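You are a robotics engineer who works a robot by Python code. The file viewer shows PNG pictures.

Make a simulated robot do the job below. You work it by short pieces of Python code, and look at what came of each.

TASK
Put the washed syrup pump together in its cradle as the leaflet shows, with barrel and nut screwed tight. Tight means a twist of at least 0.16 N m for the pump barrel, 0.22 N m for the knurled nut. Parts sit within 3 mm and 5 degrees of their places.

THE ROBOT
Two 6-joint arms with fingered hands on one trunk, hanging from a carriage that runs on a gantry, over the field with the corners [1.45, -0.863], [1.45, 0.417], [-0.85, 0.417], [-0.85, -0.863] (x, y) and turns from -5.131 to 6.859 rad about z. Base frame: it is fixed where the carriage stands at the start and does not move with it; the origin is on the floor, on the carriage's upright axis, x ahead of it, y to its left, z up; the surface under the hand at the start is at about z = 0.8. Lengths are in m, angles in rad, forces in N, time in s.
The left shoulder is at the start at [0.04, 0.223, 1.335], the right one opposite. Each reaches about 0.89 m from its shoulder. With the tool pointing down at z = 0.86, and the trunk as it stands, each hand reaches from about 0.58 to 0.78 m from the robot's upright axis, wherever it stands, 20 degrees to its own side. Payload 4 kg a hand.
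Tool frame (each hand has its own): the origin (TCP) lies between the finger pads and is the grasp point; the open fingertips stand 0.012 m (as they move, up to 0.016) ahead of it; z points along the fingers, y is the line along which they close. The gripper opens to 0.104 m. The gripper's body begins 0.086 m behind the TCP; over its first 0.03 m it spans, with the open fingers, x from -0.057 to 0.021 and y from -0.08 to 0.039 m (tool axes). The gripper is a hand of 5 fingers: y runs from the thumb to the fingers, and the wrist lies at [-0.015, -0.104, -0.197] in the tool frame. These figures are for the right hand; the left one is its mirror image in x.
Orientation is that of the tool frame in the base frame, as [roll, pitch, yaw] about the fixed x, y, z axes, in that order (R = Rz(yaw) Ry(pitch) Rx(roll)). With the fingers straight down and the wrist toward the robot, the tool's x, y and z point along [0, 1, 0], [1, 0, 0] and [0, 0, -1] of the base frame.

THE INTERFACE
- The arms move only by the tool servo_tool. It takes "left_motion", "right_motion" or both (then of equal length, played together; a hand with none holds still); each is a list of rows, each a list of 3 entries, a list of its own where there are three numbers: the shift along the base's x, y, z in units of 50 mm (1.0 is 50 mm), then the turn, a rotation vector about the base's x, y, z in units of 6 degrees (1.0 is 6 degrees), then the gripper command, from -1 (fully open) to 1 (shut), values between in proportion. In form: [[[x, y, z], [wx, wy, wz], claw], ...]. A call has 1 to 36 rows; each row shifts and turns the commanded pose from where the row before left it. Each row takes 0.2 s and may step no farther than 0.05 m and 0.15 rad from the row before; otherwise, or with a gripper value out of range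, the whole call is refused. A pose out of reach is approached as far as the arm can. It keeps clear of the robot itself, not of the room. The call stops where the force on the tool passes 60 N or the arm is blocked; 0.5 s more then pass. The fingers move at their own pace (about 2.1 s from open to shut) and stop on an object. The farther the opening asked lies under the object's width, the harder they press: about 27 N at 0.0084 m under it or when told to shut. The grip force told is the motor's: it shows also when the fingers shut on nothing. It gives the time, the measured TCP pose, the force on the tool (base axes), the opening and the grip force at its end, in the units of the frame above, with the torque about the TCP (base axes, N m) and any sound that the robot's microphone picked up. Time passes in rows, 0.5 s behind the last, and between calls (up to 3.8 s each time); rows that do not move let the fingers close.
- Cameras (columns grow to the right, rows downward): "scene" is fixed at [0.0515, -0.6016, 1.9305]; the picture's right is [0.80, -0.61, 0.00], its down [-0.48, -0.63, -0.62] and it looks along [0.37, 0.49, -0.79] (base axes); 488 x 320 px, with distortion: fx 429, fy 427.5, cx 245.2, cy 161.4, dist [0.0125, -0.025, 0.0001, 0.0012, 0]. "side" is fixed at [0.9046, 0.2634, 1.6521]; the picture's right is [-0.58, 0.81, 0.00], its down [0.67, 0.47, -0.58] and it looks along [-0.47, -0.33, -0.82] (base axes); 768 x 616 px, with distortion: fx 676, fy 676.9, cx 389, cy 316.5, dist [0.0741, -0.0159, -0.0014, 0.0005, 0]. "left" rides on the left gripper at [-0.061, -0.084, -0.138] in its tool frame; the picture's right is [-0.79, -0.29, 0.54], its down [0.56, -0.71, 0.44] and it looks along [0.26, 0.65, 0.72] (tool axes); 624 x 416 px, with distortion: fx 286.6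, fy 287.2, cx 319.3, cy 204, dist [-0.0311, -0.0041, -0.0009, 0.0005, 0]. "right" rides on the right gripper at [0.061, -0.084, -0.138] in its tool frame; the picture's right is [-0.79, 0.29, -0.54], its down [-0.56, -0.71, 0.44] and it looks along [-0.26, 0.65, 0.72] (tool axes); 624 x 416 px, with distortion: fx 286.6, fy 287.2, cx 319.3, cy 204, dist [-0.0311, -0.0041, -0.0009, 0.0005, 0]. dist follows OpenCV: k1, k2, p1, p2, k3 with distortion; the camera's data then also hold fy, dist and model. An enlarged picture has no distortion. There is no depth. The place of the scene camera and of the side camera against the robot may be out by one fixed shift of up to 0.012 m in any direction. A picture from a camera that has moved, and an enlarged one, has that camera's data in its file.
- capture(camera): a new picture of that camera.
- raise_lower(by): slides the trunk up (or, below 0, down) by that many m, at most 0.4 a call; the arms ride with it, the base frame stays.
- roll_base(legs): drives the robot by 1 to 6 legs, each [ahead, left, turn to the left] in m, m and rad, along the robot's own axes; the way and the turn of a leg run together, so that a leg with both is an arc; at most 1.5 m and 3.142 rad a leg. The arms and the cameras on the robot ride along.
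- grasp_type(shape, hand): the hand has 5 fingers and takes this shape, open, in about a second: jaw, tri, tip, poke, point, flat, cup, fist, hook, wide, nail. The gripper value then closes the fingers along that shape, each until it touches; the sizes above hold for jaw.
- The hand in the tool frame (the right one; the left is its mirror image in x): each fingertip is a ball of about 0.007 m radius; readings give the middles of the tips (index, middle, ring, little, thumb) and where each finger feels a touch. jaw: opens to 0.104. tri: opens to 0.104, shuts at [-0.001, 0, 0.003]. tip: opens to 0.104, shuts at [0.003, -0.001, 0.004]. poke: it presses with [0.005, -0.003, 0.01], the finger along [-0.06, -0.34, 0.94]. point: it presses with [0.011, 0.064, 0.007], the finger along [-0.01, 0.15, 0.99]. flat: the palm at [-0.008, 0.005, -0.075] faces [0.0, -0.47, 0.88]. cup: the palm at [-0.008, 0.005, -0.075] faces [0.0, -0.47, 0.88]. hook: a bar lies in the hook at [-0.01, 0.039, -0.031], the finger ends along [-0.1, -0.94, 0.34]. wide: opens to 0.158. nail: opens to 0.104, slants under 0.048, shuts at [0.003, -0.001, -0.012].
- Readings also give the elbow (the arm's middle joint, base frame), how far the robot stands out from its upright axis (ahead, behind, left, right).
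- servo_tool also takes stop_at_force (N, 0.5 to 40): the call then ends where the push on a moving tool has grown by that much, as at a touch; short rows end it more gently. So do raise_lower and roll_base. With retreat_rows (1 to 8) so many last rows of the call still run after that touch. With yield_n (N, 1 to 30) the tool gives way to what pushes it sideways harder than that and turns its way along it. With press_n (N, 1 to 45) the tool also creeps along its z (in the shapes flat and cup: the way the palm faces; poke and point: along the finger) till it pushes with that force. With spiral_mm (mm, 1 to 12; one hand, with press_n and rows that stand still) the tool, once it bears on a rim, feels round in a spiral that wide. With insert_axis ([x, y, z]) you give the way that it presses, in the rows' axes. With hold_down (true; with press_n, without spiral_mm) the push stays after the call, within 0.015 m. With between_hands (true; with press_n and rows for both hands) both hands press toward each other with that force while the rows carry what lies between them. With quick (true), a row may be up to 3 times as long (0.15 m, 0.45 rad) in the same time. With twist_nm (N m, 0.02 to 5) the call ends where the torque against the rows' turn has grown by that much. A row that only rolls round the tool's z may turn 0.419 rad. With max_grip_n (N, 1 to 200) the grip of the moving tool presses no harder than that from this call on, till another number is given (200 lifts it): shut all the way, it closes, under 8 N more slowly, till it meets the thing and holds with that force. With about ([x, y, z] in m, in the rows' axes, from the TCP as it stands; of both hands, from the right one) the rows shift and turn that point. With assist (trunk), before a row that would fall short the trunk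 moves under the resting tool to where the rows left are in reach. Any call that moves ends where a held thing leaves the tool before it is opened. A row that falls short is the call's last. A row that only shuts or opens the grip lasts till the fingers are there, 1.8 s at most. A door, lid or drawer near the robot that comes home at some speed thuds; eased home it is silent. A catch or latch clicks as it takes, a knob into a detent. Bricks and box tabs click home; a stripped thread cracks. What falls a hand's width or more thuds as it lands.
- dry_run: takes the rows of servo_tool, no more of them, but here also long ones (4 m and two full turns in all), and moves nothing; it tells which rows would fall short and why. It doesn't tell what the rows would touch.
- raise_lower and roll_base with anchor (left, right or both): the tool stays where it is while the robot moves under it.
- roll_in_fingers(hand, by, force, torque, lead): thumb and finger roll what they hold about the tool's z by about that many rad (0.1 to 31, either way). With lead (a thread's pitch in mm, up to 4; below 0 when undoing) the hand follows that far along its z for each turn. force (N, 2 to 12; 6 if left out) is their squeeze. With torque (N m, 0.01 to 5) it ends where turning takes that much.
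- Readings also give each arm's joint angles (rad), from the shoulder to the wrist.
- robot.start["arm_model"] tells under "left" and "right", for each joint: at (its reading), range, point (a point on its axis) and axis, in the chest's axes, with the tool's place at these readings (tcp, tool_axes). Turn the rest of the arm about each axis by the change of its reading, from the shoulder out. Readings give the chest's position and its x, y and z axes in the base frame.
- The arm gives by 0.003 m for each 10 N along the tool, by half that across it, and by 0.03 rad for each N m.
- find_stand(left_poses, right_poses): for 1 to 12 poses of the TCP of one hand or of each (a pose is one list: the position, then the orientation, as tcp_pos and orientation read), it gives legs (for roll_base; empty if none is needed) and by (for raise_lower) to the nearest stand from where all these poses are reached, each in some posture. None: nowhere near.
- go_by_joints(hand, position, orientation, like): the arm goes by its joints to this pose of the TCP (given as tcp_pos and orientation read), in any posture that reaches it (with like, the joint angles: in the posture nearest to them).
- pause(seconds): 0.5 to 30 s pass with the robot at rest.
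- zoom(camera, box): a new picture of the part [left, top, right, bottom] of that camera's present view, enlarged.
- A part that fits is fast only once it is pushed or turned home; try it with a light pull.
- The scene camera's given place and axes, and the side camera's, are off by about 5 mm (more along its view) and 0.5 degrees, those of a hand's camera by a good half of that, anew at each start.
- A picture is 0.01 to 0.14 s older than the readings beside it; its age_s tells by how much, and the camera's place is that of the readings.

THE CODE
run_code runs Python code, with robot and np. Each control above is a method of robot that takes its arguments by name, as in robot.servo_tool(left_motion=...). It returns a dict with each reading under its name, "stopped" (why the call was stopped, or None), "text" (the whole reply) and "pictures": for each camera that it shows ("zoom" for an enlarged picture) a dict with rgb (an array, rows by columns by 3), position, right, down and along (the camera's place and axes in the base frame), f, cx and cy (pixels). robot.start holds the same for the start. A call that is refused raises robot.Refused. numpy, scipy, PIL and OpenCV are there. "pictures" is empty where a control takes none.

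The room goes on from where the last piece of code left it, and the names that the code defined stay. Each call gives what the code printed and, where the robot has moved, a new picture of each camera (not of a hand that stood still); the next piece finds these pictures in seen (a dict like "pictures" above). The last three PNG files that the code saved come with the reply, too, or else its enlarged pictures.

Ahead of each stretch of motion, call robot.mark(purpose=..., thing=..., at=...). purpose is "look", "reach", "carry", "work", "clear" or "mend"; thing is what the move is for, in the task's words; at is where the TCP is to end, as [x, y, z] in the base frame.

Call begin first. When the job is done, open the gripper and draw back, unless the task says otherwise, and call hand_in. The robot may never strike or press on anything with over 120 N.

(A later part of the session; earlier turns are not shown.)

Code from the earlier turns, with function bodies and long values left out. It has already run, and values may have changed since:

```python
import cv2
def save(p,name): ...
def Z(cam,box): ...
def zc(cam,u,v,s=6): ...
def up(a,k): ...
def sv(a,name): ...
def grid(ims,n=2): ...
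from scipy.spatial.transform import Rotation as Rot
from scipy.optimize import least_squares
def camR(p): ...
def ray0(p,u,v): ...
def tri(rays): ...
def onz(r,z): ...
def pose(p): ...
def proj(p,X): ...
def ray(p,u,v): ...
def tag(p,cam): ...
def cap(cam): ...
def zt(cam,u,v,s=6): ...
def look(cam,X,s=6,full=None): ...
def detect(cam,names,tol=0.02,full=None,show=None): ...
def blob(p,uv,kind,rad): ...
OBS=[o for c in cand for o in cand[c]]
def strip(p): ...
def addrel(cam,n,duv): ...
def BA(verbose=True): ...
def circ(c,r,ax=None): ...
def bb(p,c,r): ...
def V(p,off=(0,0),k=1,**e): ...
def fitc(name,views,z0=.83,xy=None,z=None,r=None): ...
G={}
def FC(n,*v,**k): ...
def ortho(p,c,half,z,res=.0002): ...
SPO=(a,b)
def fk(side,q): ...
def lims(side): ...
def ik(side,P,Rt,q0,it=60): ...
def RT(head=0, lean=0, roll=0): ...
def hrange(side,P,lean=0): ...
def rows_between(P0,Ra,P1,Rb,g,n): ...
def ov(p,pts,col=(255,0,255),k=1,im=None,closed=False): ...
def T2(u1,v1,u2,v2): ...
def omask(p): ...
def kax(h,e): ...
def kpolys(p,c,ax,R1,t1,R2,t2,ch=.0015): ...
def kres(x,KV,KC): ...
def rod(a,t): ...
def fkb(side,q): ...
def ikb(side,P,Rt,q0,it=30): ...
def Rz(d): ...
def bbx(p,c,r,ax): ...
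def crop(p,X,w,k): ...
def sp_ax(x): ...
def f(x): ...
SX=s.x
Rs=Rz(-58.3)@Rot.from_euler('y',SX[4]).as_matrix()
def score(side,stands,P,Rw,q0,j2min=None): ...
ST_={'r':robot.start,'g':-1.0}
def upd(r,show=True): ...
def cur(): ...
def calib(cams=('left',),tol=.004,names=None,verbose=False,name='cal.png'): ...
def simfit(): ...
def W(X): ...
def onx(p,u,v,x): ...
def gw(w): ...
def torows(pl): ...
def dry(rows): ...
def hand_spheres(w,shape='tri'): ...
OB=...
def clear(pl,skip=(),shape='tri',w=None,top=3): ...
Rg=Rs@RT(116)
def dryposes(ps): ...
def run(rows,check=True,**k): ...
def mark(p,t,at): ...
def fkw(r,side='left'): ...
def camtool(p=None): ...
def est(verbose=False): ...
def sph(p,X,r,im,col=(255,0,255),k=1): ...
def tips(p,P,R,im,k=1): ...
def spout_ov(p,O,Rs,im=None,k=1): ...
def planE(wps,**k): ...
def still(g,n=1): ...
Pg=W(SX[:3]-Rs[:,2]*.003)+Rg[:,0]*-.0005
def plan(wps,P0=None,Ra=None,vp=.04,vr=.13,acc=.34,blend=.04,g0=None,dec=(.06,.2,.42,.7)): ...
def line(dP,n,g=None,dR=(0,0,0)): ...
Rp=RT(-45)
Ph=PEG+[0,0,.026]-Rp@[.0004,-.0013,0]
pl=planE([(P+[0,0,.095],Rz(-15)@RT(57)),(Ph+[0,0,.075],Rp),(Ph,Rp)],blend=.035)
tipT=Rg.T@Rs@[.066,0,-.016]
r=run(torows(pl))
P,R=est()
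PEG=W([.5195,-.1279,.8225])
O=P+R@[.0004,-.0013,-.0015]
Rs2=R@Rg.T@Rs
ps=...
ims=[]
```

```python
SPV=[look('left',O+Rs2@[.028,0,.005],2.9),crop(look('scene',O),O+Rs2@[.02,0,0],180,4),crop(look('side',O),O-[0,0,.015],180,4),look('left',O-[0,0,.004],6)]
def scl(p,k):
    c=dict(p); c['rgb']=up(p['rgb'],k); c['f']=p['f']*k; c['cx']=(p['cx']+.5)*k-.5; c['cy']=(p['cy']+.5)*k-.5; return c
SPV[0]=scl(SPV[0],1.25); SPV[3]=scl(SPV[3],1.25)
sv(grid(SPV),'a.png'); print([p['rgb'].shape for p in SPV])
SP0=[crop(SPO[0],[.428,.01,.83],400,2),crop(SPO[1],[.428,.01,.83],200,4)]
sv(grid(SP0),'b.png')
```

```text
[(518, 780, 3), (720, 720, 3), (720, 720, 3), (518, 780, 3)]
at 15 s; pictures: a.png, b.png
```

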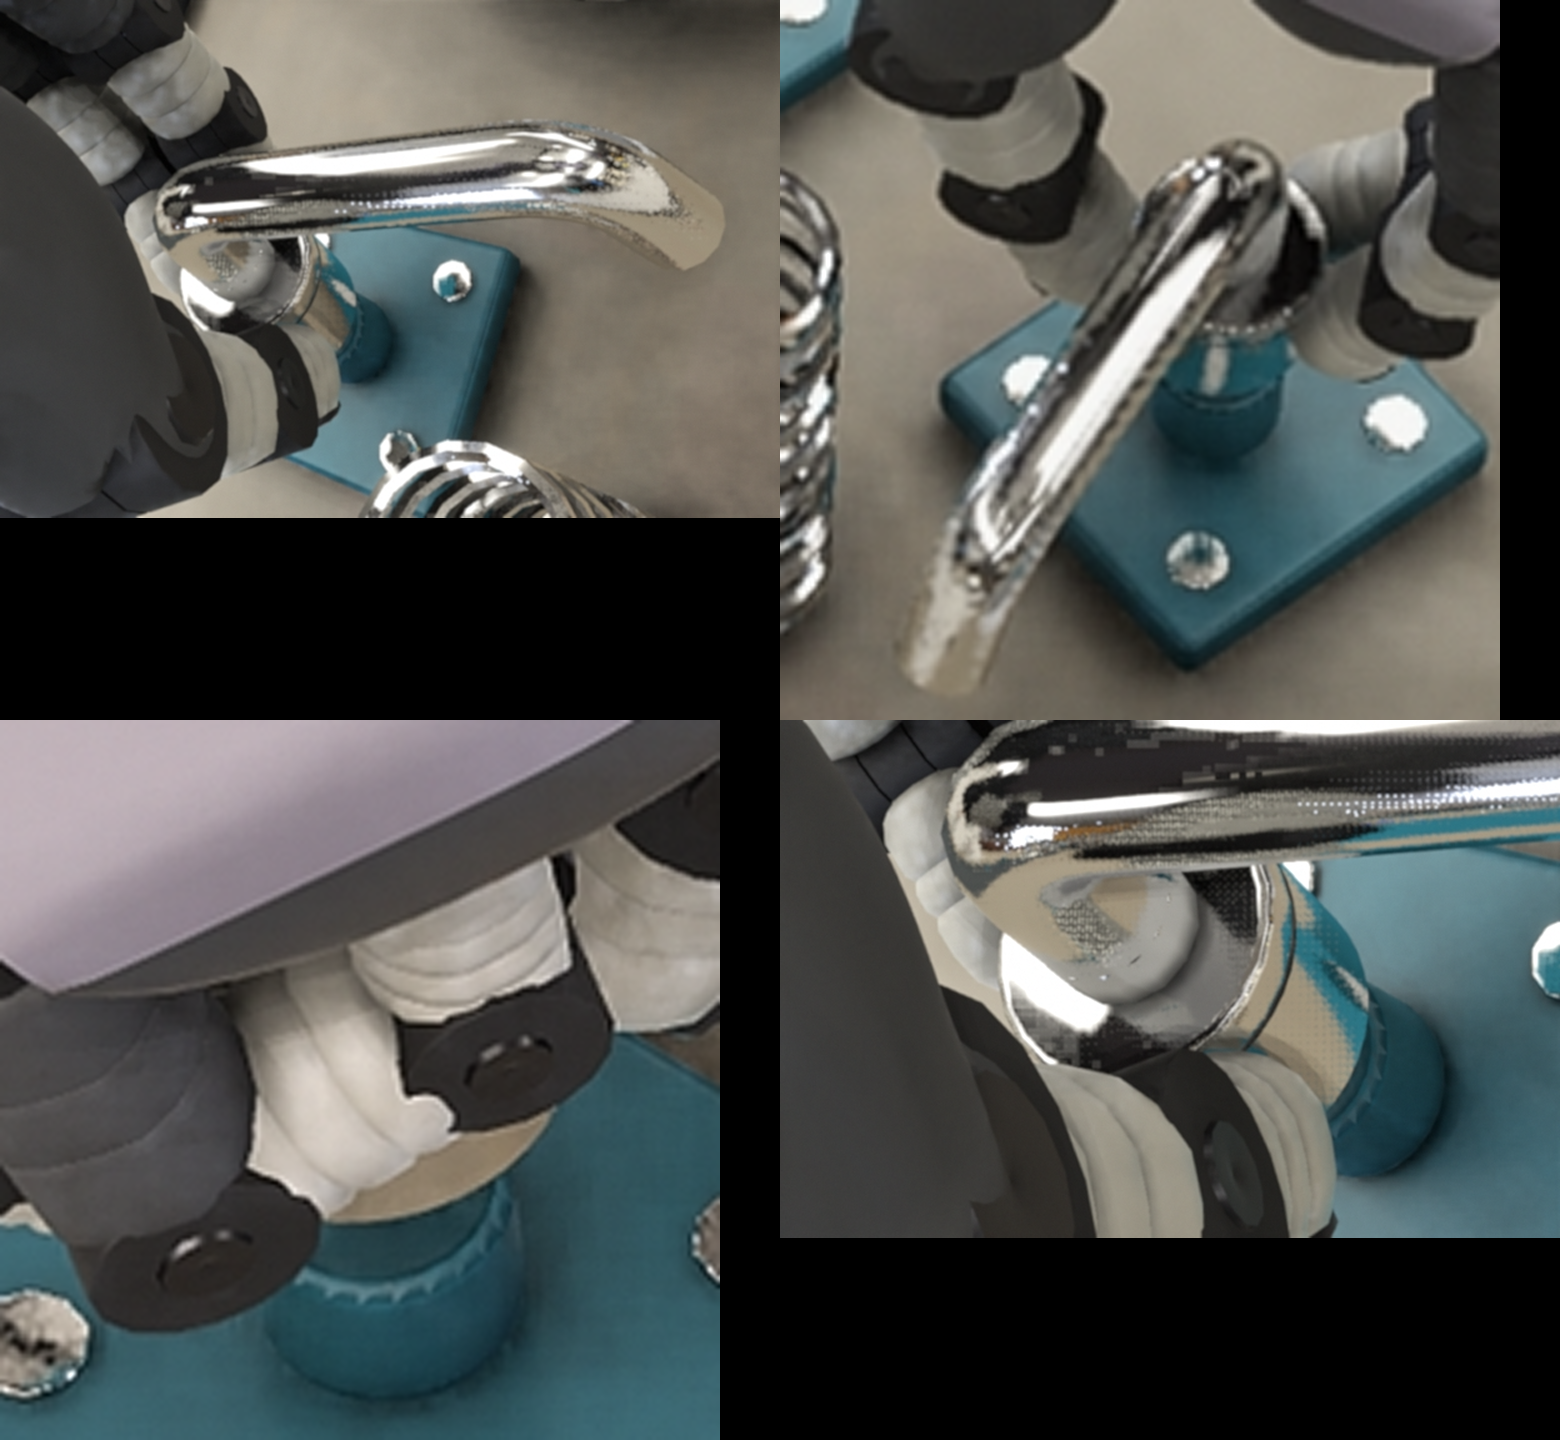

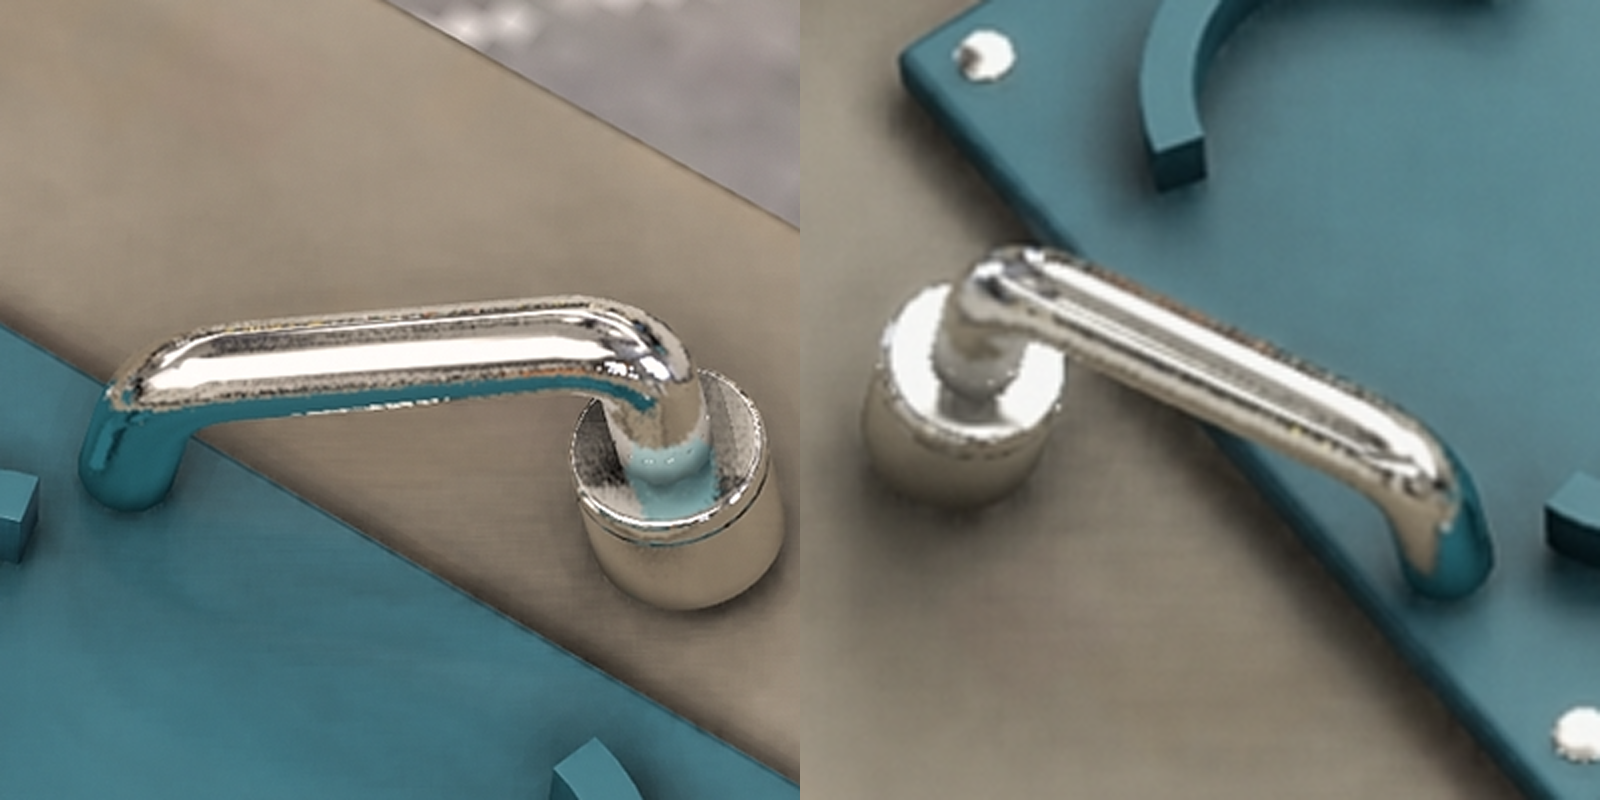

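```python
def segd(Q,pts):
    a=Q[:-1][None]; b=Q[1:][None]; p=pts[:,None]; t=np.clip(((p-a)*(b-a)).sum(-1)/(((b-a)**2).sum(-1)+1e-18),0,1)
    return np.linalg.norm(p-a-t[...,None]*(b-a),axis=-1).min(1)
def rcirc(p,pts,c,r,ax=None):
    Q=proj(p,circ(c,r,ax)); Qc=np.vstack([Q,Q[:1]]); pts=np.asarray(pts,float); d=segd(Qc,pts)
    e=Qc[1:]-Qc[:-1]; cr=e[None,:,0]*(pts[:,None,1]-Q[None,:,1])-e[None,:,1]*(pts[:,None,0]-Q[None,:,0]); ins=(cr>0).all(1)|(cr<0).all(1)
    o,R=pose(p); return np.where(ins,-d,d)*((c-o)@R[:,2])/p['f']*1000
def rtube(p,pts,C,r):
    out=[]
    for u,v in pts:
        o,d=ray(p,u,v); Y=C-o; Y=Y-np.outer(Y@d,d); out.append((segd(Y,np.zeros((1,3)))[0]-r)*1000)
    return np.array(out)
def spline(m):
    h2,xc,hc,xe,he,b1,b2=m[:7]; A=np.array([0,0,0.]);B=np.array([0,0,h2]);C=np.array([xc,0,hc]);E=np.array([xe,0,he]); u=lambda v:v/np.linalg.norm(v); t=np.linspace(0,1,10)[:,None]
    bz=lambda a,b,c:(1-t)**2*a+2*t*(1-t)*b+t*t*c
    return np.vstack([A,bz(B+u(A-B)*b1,B,B+u(C-B)*b1),bz(C+u(B-C)*b2,C,C+u(E-C)*b2),E])
def spres(x,m,obs,Rb):
    O=x[:3]; R=Rot.from_rotvec(x[3:6]).as_matrix()@Rb; C=O+spline(m)@R.T; r=[]
    for p,off,kind,pts in obs:
        pts=np.array(pts,float)-off
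        if kind=='tube': r+=list(rtube(p,pts,C,m[7]))
        elif kind=='top': r+=list(rcirc(p,pts,O,m[8],R[:,2]))
        elif kind=='bot': r+=list(rcirc(p,pts,O-R[:,2]*m[10],m[9],R[:,2]))
        elif kind=='side': r+=list(rtube(p,pts,np.array([O,O-R[:,2]*m[10]]),m[9]))
        elif kind=='end': r+=list(rcirc(p,pts,C[-1],m[7],C[-1]-C[-2]))
    return np.array(r)
ob0=[(SP0[0],(0,0),'tube',[(230,322),(350,311),(480,301),(580,295),(650,314),(690,365),(706,410),(240,421),(350,413),(480,401),(570,394),(608,415),(165,345),(118,380),(90,425),(183,452)]),
 (SP0[0],(0,0),'end',[(80,475),(95,500),(130,511),(160,502)]),(SP0[0],(0,0),'top',[(570,455),(580,420),(585,500),(620,524),(665,530),(720,512),(757,470),(766,435),(745,390),(715,372)]),
 (SP0[0],(0,0),'bot',[(615,580),(650,602),(690,608),(740,596),(772,565),(783,525)]),(SP0[0],(0,0),'side',[(585,530),(777,480)]),
 (SP0[1],(800,0),'tube',[(1100,270),(1200,318),(1300,366),(1390,408),(1450,450),(1480,510),(1090,370),(1200,421),(1300,467),(1370,503),(1398,545),(1020,246),(975,262),(950,300),(938,345)]),
 (SP0[1],(800,0),'end',[(1420,590),(1450,598),(1480,585),(1493,560)]),(SP0[1],(800,0),'top',[(880,345),(895,310),(930,287),(882,395),(915,428),(980,443),(1040,425),(1064,380)]),(SP0[1],(800,0),'bot',[(863,425),(875,470),(915,500),(960,508),(1005,495)])]
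ob1=[(SPV[0],(0,0),'tube',[(230,154),(330,142),(430,130),(520,121),(590,126),(650,150),(695,182),(280,236),(380,226),(480,219),(560,221),(610,234),(650,255),(153,210),(168,178)]),
 (SPV[0],(0,0),'end',[(685,270),(712,255),(724,230),(718,202)]),
 (SPV[3],(780,720),'tube',[(945,825),(958,770),(960,880),(1000,930),(1250,864),(1400,852),(1540,840)]),
 (SPV[3],(780,720),'top',[(1000,975),(1006,1015),(1030,1050),(1273,900),(1266,960),(1238,1020)]),(SPV[3],(780,720),'bot',[(1366,985),(1368,1020),(1356,1065),(1330,1102)]),(SPV[3],(780,720),'side',[(1300,885),(1335,925)]),
 (SPV[2],(0,720),'bot',[(330,1221),(380,1221),(440,1209),(490,1183),(530,1150),(552,1115)]),
 (SPV[1],(780,0),'tube',[(1243,139),(1275,155),(1287,195),(1205,152),(1120,272),(1060,358),(1000,440),(960,500),(925,575),(903,640),(1195,325),(1140,405),(1080,495),(1030,570),(1000,625)]),
 (SPV[1],(780,0),'end',[(905,678),(935,695),(970,692)]),(SPV[1],(780,0),'top',[(1305,190),(1327,245),(1310,298),(1270,326),(1225,334),(1160,185),(1135,225)]),(SPV[1],(780,0),'bot',[(1180,392),(1220,402),(1260,394),(1285,375)])]
m0=np.array([.025,.062,.026,.067,.004,.01,.01,.0058,.0118,.0122,.018])
def f(z): return np.r_[spres(z[:6],z[12:],ob0,Rs),spres(z[6:12],z[12:],ob1,Rs2),(z[17:19]-.01)*300]
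sc=[1e-3]*3+[.03]*3
s=least_squares(f,np.r_[W(SX[:3]),0,0,0,O,0,0,0,m0],x_scale=sc+sc+[1e-3]*11,loss='soft_l1',f_scale=.3)
SM=s.x[12:]; print('model mm',SM*1000,'rms',np.sqrt(np.mean(s.fun**2)),np.abs(s.fun).max())
O1=s.x[6:9]; R1=Rot.from_rotvec(s.x[9:12]).as_matrix()@Rs2
print('start axis',(Rot.from_rotvec(s.x[3:6]).as_matrix()@Rs)[:,2],Rs[:,2])
print('now top',O1,'axis',R1[:,2],'nozzle',np.degrees(np.arctan2(R1[1,0],R1[0,0])),'bottom-peg',(O1-R1[:,2]*SM[10]-PEG)*1000,'in tool',(O1-P)@R*1000)
def spout_ov(p,O,R,im=None,k=1):
    im=ov(p,circ(O,SM[8],R[:,2]),(255,0,255),k,im,True); im=ov(p,circ(O-R[:,2]*SM[10],SM[9],R[:,2]),(255,0,255),k,im,True)
    C=O+spline(SM)@R.T; o=pose(p)[0]; t=np.gradient(C,axis=0); n=np.cross(t,C-o); n/=np.linalg.norm(n,axis=1,keepdims=True)
    for sg in(-1,1): im=ov(p,C+sg*SM[7]*n,(255,0,0),k,im)
    return ov(p,circ(C[-1],SM[7],C[-1]-C[-2]),(255,0,0),k,im,True)
sv(grid([ov(p,circ(PEG,.0082),(255,255,0),1,spout_ov(p,O1,R1),True) for p in SPV]),'a.png')
```

```text
model mm [23.7951 58.1641 22.9792 66.1848  3.8267 10.0155 10.2904  5.7323 11.9065 11.8685 18.0853] rms 0.3072863379311308 1.1102340829854094
start axis [ 0.1098 -0.2036  0.9729] [ 0.1125 -0.1821  0.9768]
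now top [ 0.518  -0.1297  0.8529] axis [-0.0614 -0.1271  0.99  ] nozzle -161.15453193651888 bottom-peg [-0.4616  0.485  12.657 ] in tool [-1.7546 -0.9289 -5.4845]
at 15 s; pictures: a.png
```

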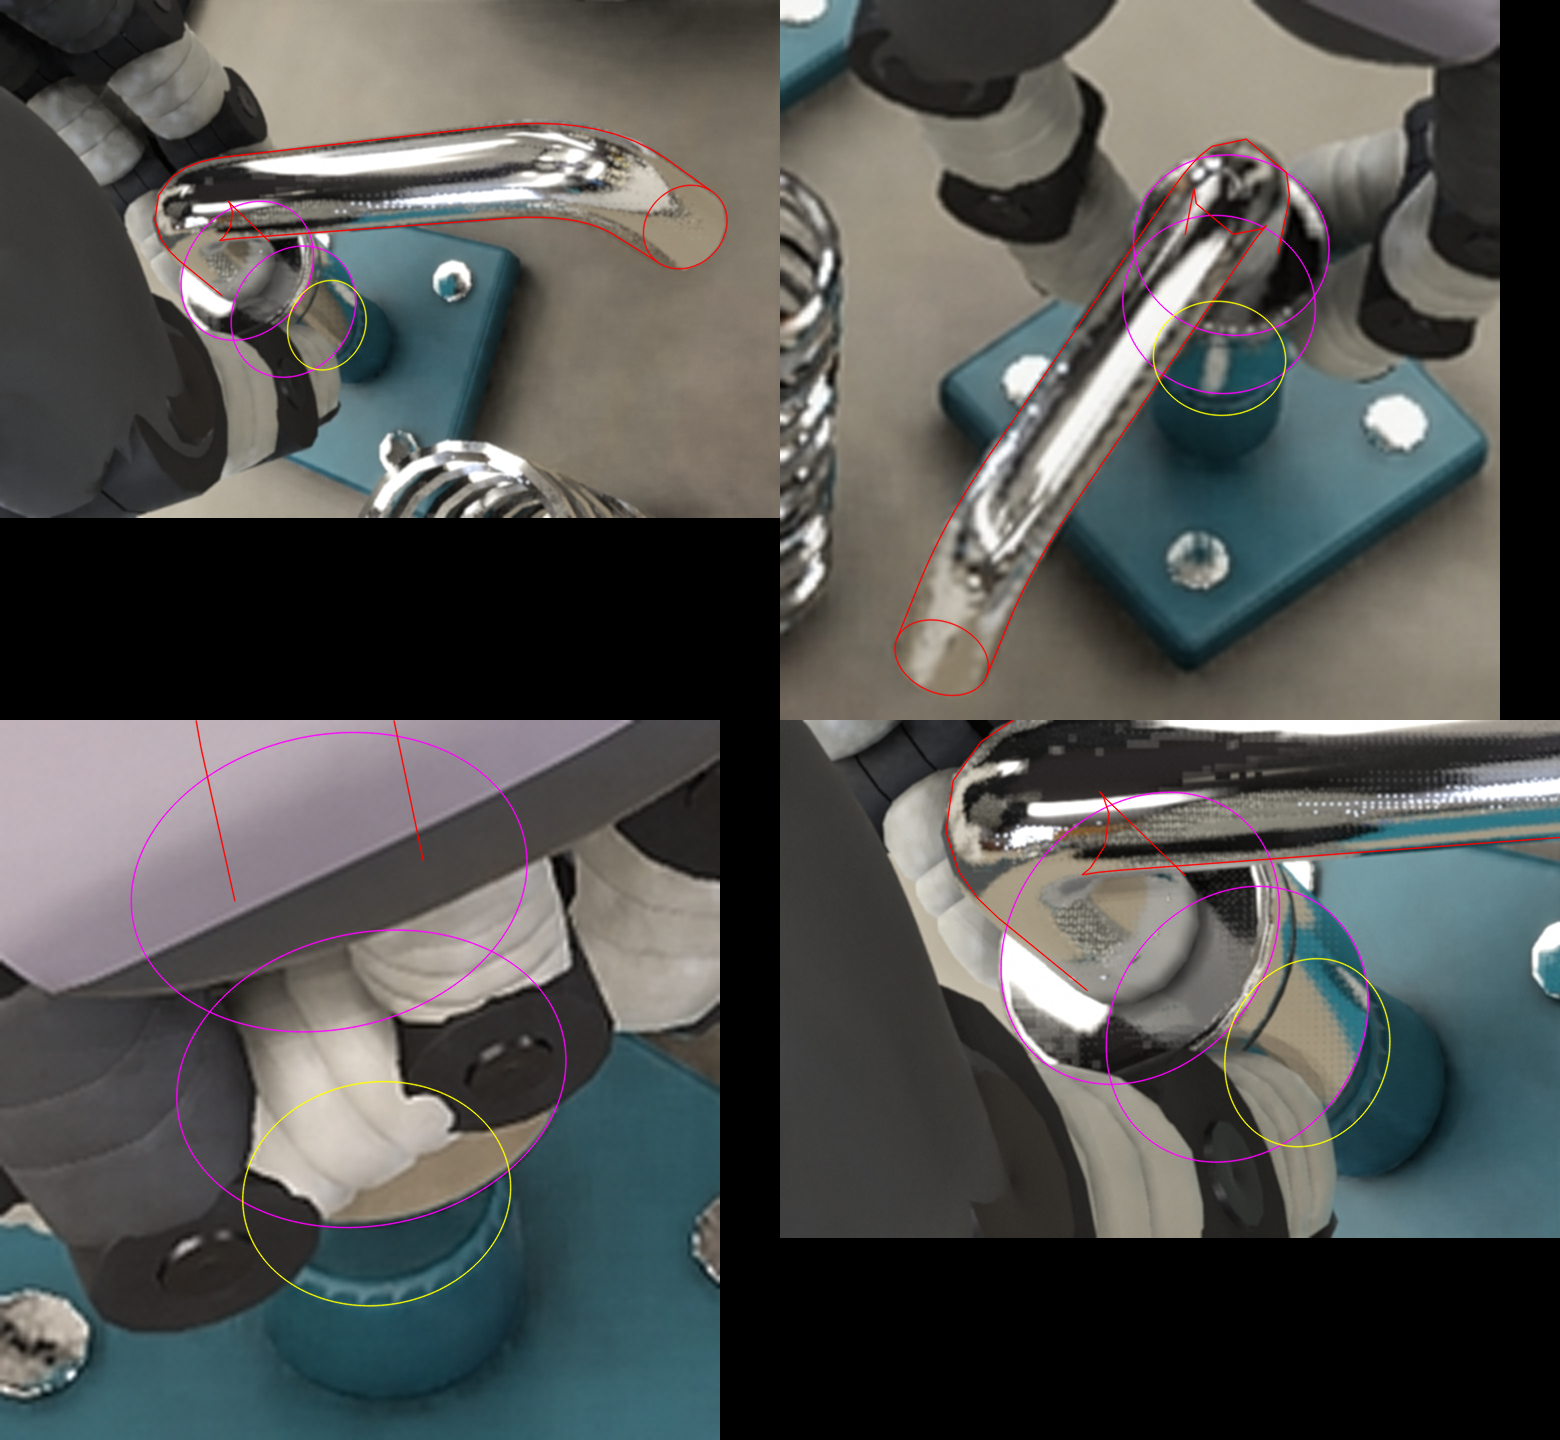

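```python
def align(a,b=(0,0,1.)):
    a=np.array(a,float)/np.linalg.norm(a); v=np.cross(a,b); n=np.linalg.norm(v)
    return np.eye(3) if n<1e-9 else Rot.from_rotvec(v/n*np.arctan2(n,a@np.array(b))).as_matrix()
P,R=est(); B=O1-R1[:,2]*SM[10]; dR=align(R1[:,2]); Rn=dR@R
tcp=lambda Bt: Bt+dR@(P-B)
pl=planE([(tcp(PEG+[0,0,.004]),Rn),(tcp(PEG+[0,0,-.0095]),Rn)],vp=.004,vr=.05,blend=.002,acc=.6,dec=(.5,)); print(len(pl),clear(pl,w=.018))
r=run(torows(pl),stop_at_force=4); P2,R2=est(True); print(pl[-1][0])
Ot=P2+R2@R.T@(O1-P); Rt_=R2@R.T@R1
ps=[look('left',Ot+Rt_@[.028,0,.005],2.9),crop(look('scene',Ot),Ot+Rt_@[.02,0,0],180,3),crop(look('side',Ot),Ot-[0,0,.01],180,3)]
sv(grid([ov(p,circ(PEG,.0082),(255,255,0),1,spout_ov(p,Ot,Rt_),True) for p in ps],3),'a.png')
```

```text
8 [('pegplate', np.float64(2.9), 7), ('table', np.float64(10.9), 7), ('spring', np.float64(18.9), 7)]
t 17.1 stopped None | P [ 0.5204 -0.1276  0.827 ] head -44.7 z [-0.055 -0.131 -0.99 ] F [0.7, 0.8, 0.1] T [0.01, -0.03, -0.02] w 0.0155 gf 9.9
    left_touch: [[-0.0049, 0.0102, 0.0033], [0.0072, 0.0074, 0.0053], -, -, [0.0005, -0.013, 0.0031]]
    left joints allow a turn about the tool's z of: [0.698, -2.269]
read [ 0.5204 -0.1276  0.827 ] fk [ 0.5191 -0.1268  0.8254] cam [ 0.5193 -0.1283  0.8259]
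[ 0.5211 -0.128   0.8253]
at 17 s; pictures: scene, left, side, a.png
```

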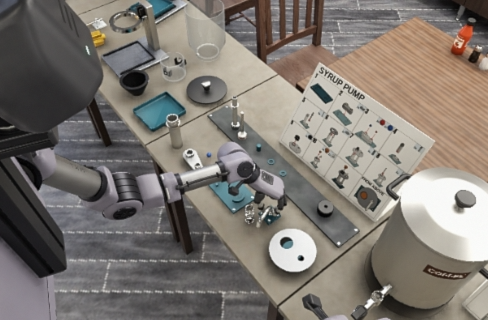

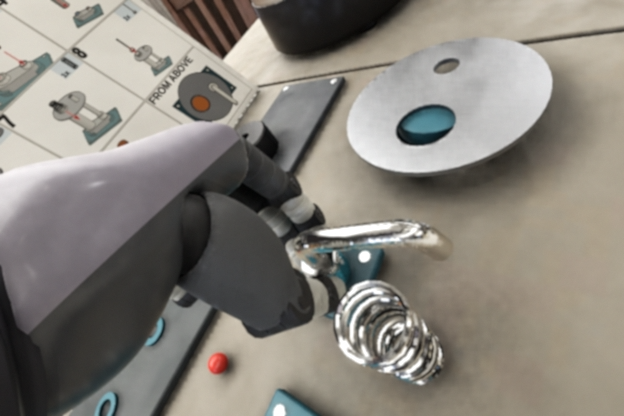

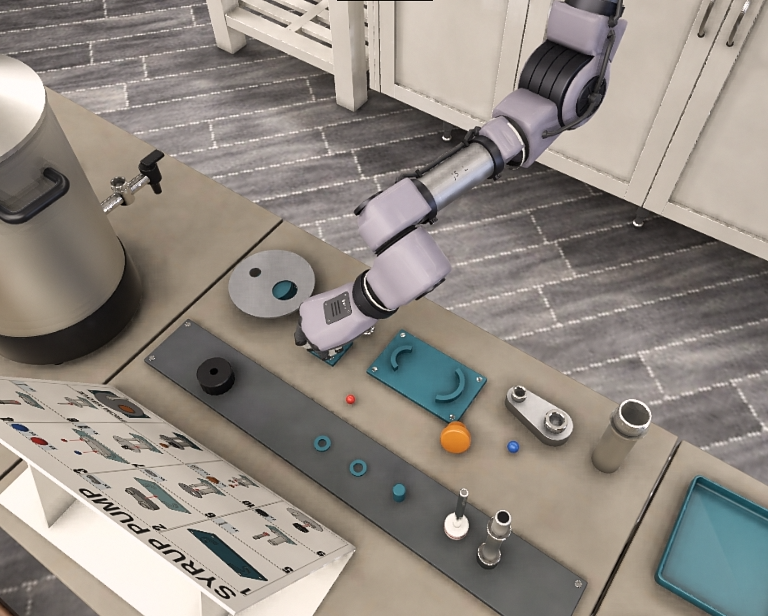

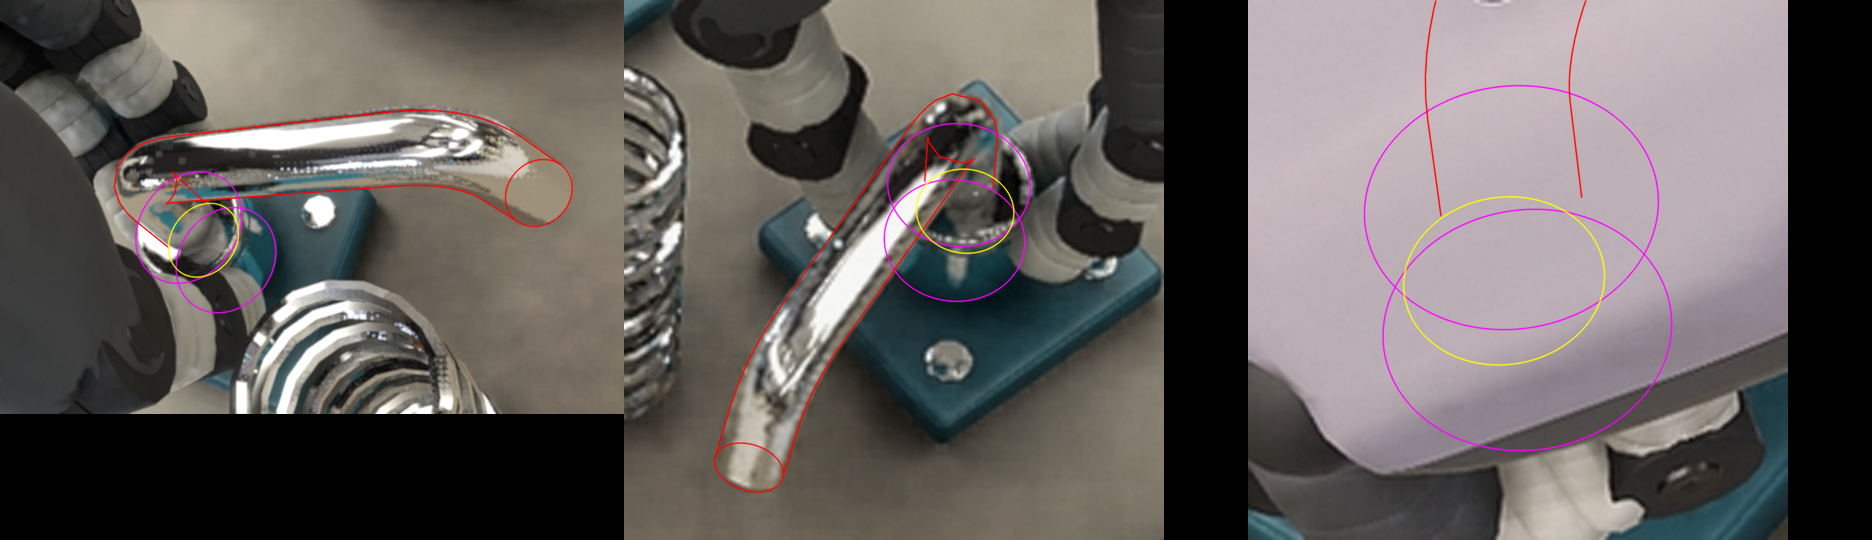

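```python
P,R=est()
mark('clear','spout',P+[0,0,.08])
r=run(still(gw(.036),1),check=False)
OB['spoutS']=('c',.5195,-.128,.012,.8,.86)
A_=W(G['bossA']); B_=W(G['bossB']); ub=(A_-B_); ub[2]=0; ub/=np.linalg.norm(ub)
Pb=np.r_[(A_-ub*.022)[:2],W([.45,.18,.821])[2]]; Rb=RT(-14)
print(Pb,clear([(Pb,Rb,gw(.055))],skip=('bodyA','bodyB')))
pl=planE([(P+[0.002,0.004,.10],R,gw(.038)),(Pb+[0,-.01,.10],Rb,gw(.055)),(Pb+[0,0,.035],Rb,gw(.055))],blend=.04); print(len(pl),clear(pl,skip=('spoutS',)))
mark('reach','pump body',Pb)
r=run(torows(pl)); calib(('left',)); P,R=est(True); print(pl[-1][0])
def hull_ov(p,A,B,z,im=None,col=(255,0,255),ra=.024,rb=.016):
    Q=np.vstack([circ([A[0],A[1],z],ra),circ([B[0],B[1],z],rb)]); h=cv2.convexHull(Q[:,:2].astype(np.float32),returnPoints=False)[:,0]
    return ov(p,Q[h],col,1,im,True)
def body_ov(p,A,B,im=None):
    im=hull_ov(p,A,B,A[2]-.012,im); im=ov(p,circ(A,.015),(255,0,0),1,im,True); return ov(p,circ(B,.010),(255,0,0),1,im,True)
A_=W(np.r_[G['bossA'][:2],.8366]); B_=W(np.r_[G['bossB'][:2],.8366])
ps=[look('left',(A_+B_)/2,2.2),look('side',(A_+B_)/2,6),look('side',PEG+[-.02,-.01,.02],6)]
sv(grid([tips(p,P,R,body_ov(p,A_,B_)) for p in ps[:2]]+[ps[2]]),'a.png')
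```

```text
t 18.6 stopped None | P [ 0.5191 -0.1263  0.8268] head -44.6 z [-0.058 -0.128 -0.99 ] F [0.5, 0.2, 0.8] T [0.03, 0.0, 0.03] w 0.0362 gf 0.0
    left_mean force: [0.63, -0.36, -0.04]
    left joints allow a turn about the tool's z of: [0.698, -2.269]
[0.4475 0.1808 0.8206] [('blue', np.float64(3.4), 0), ('table', np.float64(6.8), 0), ('barrel', np.float64(7.8), 0)]
16 [('pegplate', np.float64(4.4), 0), ('table', np.float64(12.4), 0), ('bodyA', np.float64(13.3), 15)]
t 22.7 stopped None | P [0.4494 0.1832 0.8563] head -13.9 z [-0.003 -0.004 -1.   ] F [-0.1, 0.0, -0.2] T [0.01, -0.03, 0.02] w 0.054 gf 0.0
    left joints allow a turn about the tool's z of: [1.571, -3.142]
le c1 [-0.6  1.1]; le c2 [-0.7  1.3]; le c3 [-0.7  1.4]; le c4 [-0.7  1.3]; le red [-0.6  0.8]; le blue [0.3 2. ]; 
resid mm rms 0.13 [('blue', 'scene', None, np.float64(0.45)), ('blue', 'left', ('left', 9), np.float64(0.37)), ('blue', 'left', ('left', 4), np.float64(0.36)), ('r3', 'scene', None, np.float64(0.33)), ('blue', 'scene', None, np.float64(0.26))]
read [0.4494 0.1832 0.8563] fk [0.448  0.1836 0.8559] cam [0.448  0.1829 0.8552]
[0.4475 0.1808 0.8556]
at 23 s; pictures: scene, left, side, cal.png, a.png
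```

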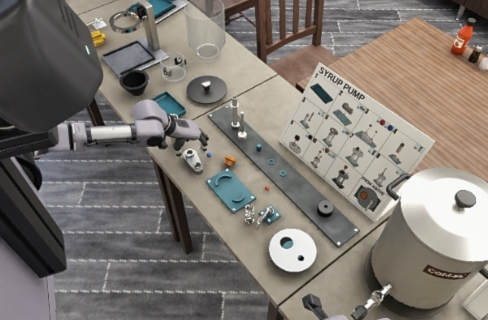

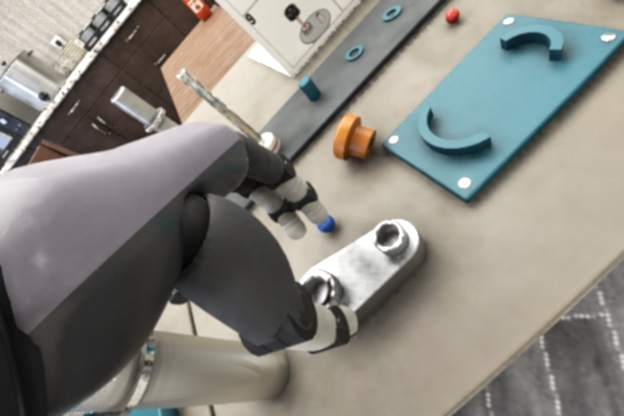

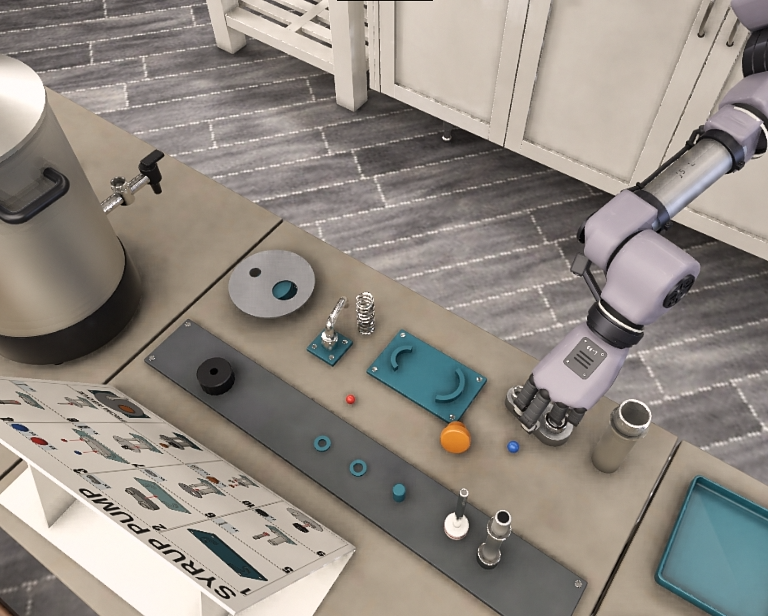

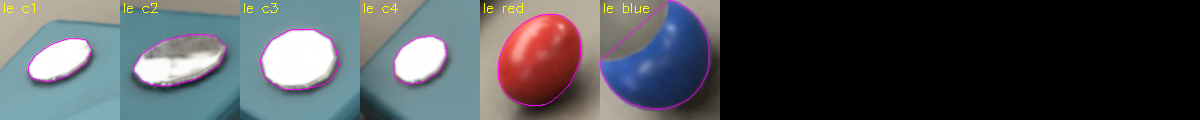

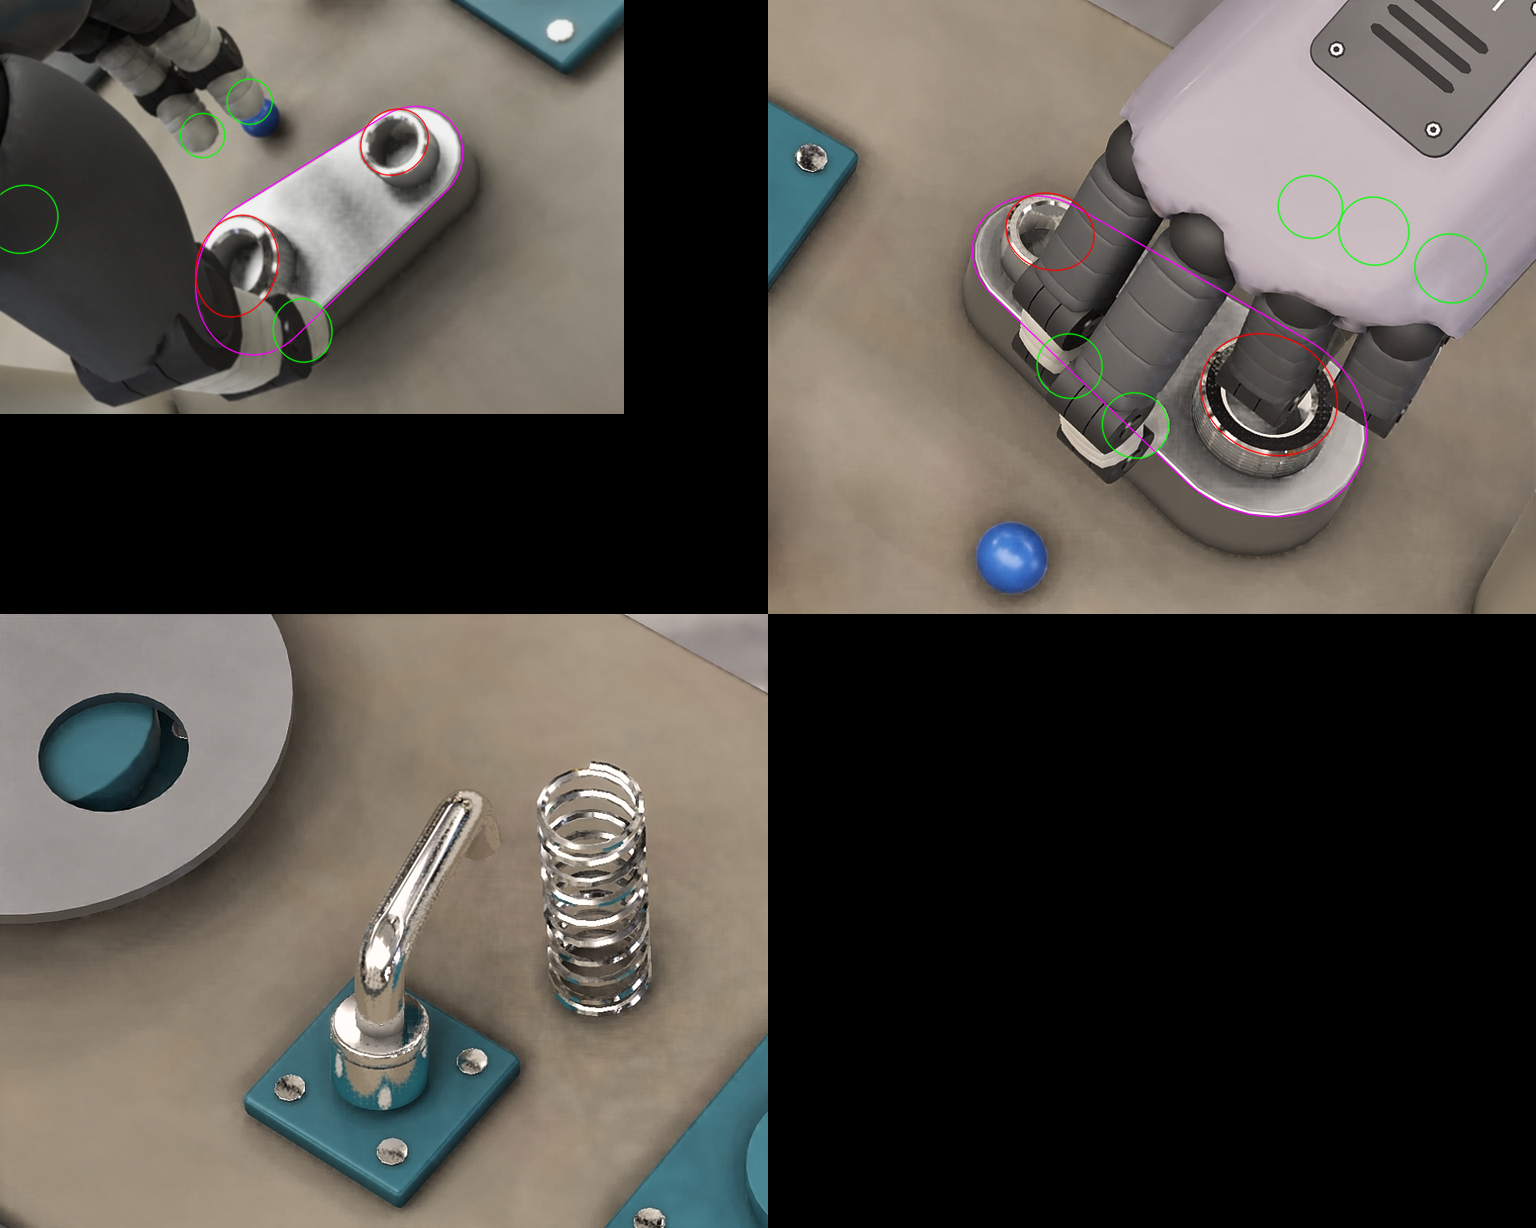

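```python
OBS[:]=[o for o in OBS if not(o[0]=='blue' and o[1]['shot']==('left',9))]; BA(False)
def cmdpos():
    # commanded TCP place, read back from dry runs (dithered against the rounding)
    P,R=cur(); T=np.array(ST_['r']['left_fingertips']); out=[]
    for k in range(4):
        d=np.full(3,k*.00025); t=robot.dry_run(left_motion=[[(d/.05).tolist(),[0,0,0],ST_['g']]])
        F=np.array([v for kk,v in t.items() if 'fingertips' in kk][0]); out.append((F-T@R.T).mean(0)-d)
    return np.mean(out,0)
P,R=est(); C=cmdpos(); print('est-cmd',(P-C)*1000)
Pb=np.r_[(A_-ub*.022)[:2],W([.45,.18,.821])[2]]
pl=plan([(Pb,Rb)],(P+C)/2,R,vp=.012,dec=(.5,)); print(clear(pl,skip=('bodyA','bodyB')))
r=run(torows(pl)+still(1.0,2),stop_at_force=8,max_grip_n=20); print(r['left_fingertips'],Pb)
calib(('left',),names=['c1','c2','c3','c4','red'],name=None); P,R=est(True); print('est-cmd',(P-cmdpos())*1000)
ps=[look('left',(A_+B_)/2,2.2),look('side',(A_+B_)/2,6)]
sv(grid([tips(p,P,R,body_ov(p,A_,B_)) for p in ps]),'a.png')
```

```text
resid mm rms 0.09 [('r3', 'scene', None, np.float64(0.36)), ('p3', 'scene', None, np.float64(0.19)), ('r4', 'scene', None, np.float64(0.18)), ('r3', 'left', ('left', 0), np.float64(0.17)), ('c3', 'scene', None, np.float64(0.16))]
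est-cmd [-1.0022  1.522   0.0454]
[('blue', np.float64(3.6), 5), ('table', np.float64(6.8), 5), ('barrel', np.float64(7.5), 5)]
t 26.2 stopped None | P [0.4471 0.1798 0.8203] head -14.0 z [ 0.004  0.004 -1.   ] F [0.7, -1.4, -0.1] T [0.02, 0.01, 0.02] w 0.035 gf 20.3
    left_mean force: [1.06, -0.6, -0.01]
    left_touch: [[-0.0081, 0.0209, 0.0038], [0.0106, 0.0203, 0.0041], -, -, [0.0006, -0.0208, 0.0027]]
    left joints allow a turn about the tool's z of: [1.396, -2.793]
[[-0.0078, 0.0249, 0.0039], [0.0101, 0.0265, 0.0036], [0.0258, -0.0067, -0.0623], [0.0426, -0.0096, -0.0667], [0.0006, -0.026, 0.0033]] [0.4477 0.1815 0.8198]
le c3 [ 1. -1.]; le c4 [ 1.  -1.1]; 
resid mm rms 0.09 [('r3', 'scene', None, np.float64(0.36)), ('p3', 'scene', None, np.float64(0.19)), ('r4', 'scene', None, np.float64(0.16)), ('r3', 'left', ('left', 0), np.float64(0.16)), ('red', 'scene', None, np.float64(0.15))]
read [0.4471 0.1798 0.8203] fk [0.4469 0.18   0.8205] cam [0.4462 0.1796 0.8189]
est-cmd [-1.5485 -0.6116 -0.8871]
at 26 s; pictures: scene, left, side, a.png
```

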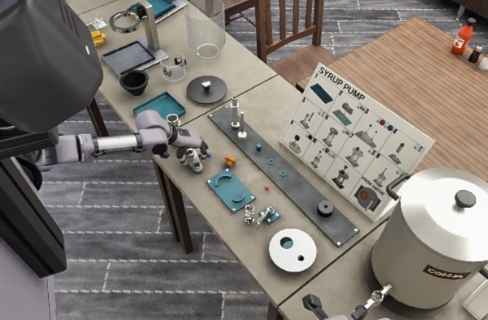

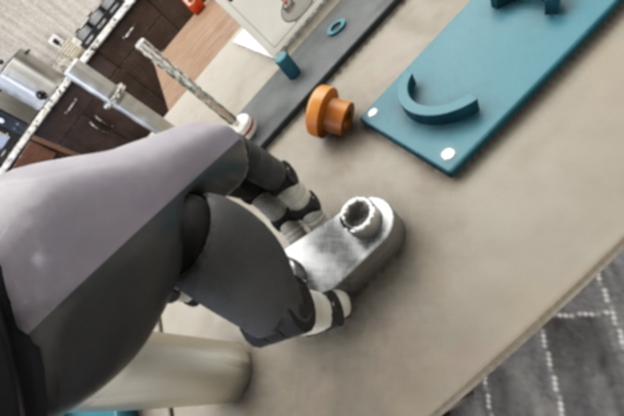

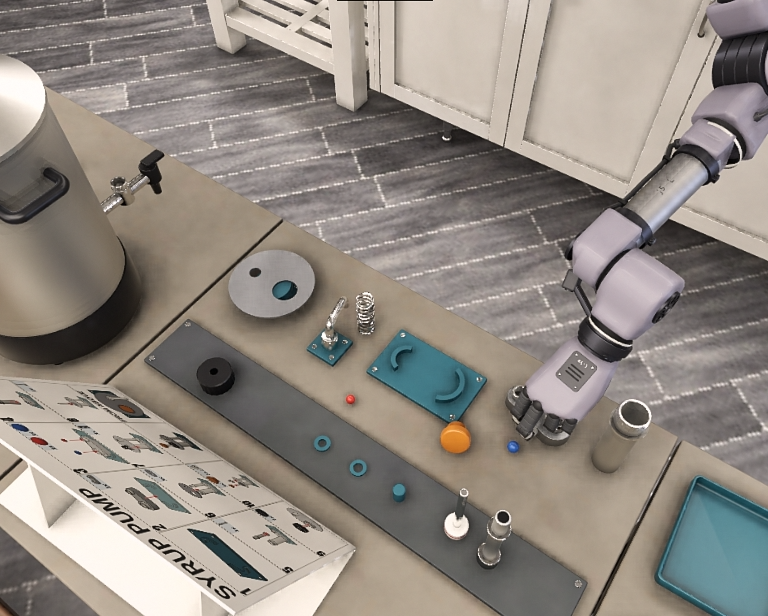

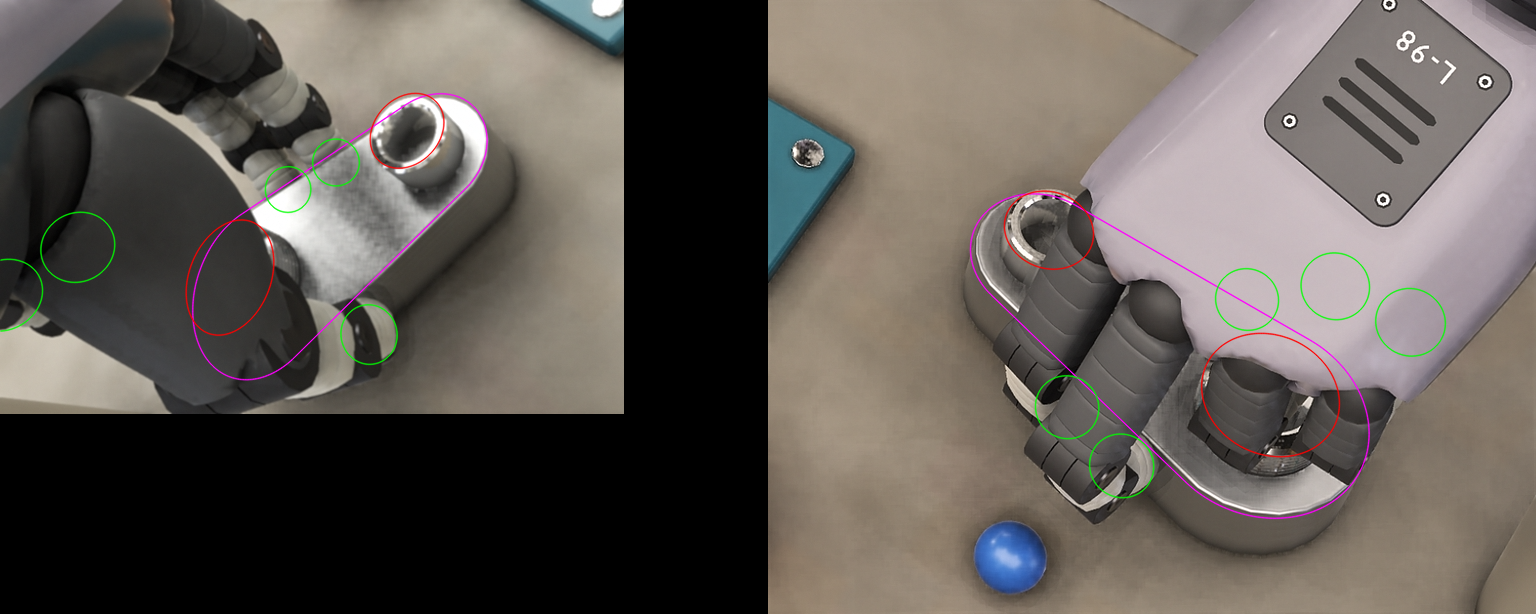

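```python
CA=lambda z:W([.4794,.0429,z]); CB=lambda z:W([.4794,-.0171,z])
P,R=est(); C=cmdpos(); At=(A_-P)@R; Bt=(B_-P)@R
dh=90-np.degrees(np.arctan2(ub[1],ub[0])); Rn=Rz(dh)@R
Ph=CA(.825+.034)-Rn@At
pl=plan([(P+[0,0,.05],R),(Ph+[0,0,.028],Rn),(Ph,Rn)],C,R,blend=.03,vp=.035); print(len(pl),clear(pl,skip=('bodyA','bodyB'),w=.04))
mark('carry','pump body',Ph-[0,0,.0144])
r=run(torows(pl)+still(1.0,1)); calib(('left',),name=None); P,R=est(True); print('est-cmd',(P-cmdpos())*1000,Ph)
A2=P+R@At; B2=P+R@Bt
BV=[scl(look('left',(A2+B2)/2-[0,0,.02],2.6),1.2),look('side',(A2+B2)/2-[0,0,.015],6),scl(look('scene',(A2+B2)/2-[0,0,.015],6),1.57),scl(look('left',B2-[0,0,.015],5),1.2)]
sv(grid([body_ov(p,A2,B2) for p in BV]),'a.png'); sv(grid(BV),'b.png')
```

```text
12 [('table', np.float64(6.5), 0), ('blue', np.float64(7.5), 0), ('barrel', np.float64(8.9), 0)]
t 28.9 stopped None | P [0.4775 0.0201 0.8433] head -6.3 z [-0.     0.004 -1.   ] F [-0.2, 1.1, -3.7] T [0.0, -0.03, -0.01] w 0.034 gf 20.1
    left_touch: [[-0.0073, 0.0194, 0.004], [0.0104, 0.0213, 0.0042], -, -, [0.0009, -0.0223, 0.0031]]
    left joints allow a turn about the tool's z of: [2.094, -2.618]
le c1 [-1.4  0.8]; le c2 [-1.5  0.6]; le c3 [-1.3  0.1]; le p3 [-1.6  1. ]; le p4 [-1.5  1.1]; le red [-1.3  0.8]; le blue [-0.9  0.3]; 
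resid mm rms 0.09 [('r3', 'scene', None, np.float64(0.32)), ('p3', 'scene', None, np.float64(0.2)), ('red', 'scene', None, np.float64(0.16)), ('c3', 'scene', None, np.float64(0.16)), ('blue', 'scene', None, np.float64(0.15))]
read [0.4775 0.0201 0.8433] fk [0.4776 0.0201 0.8433] cam [0.4772 0.02   0.8417]
est-cmd [-0.992   0.5019 -0.1363] [0.4781 0.0193 0.8419]
at 29 s; pictures: scene, left, side, a.png, b.png
```

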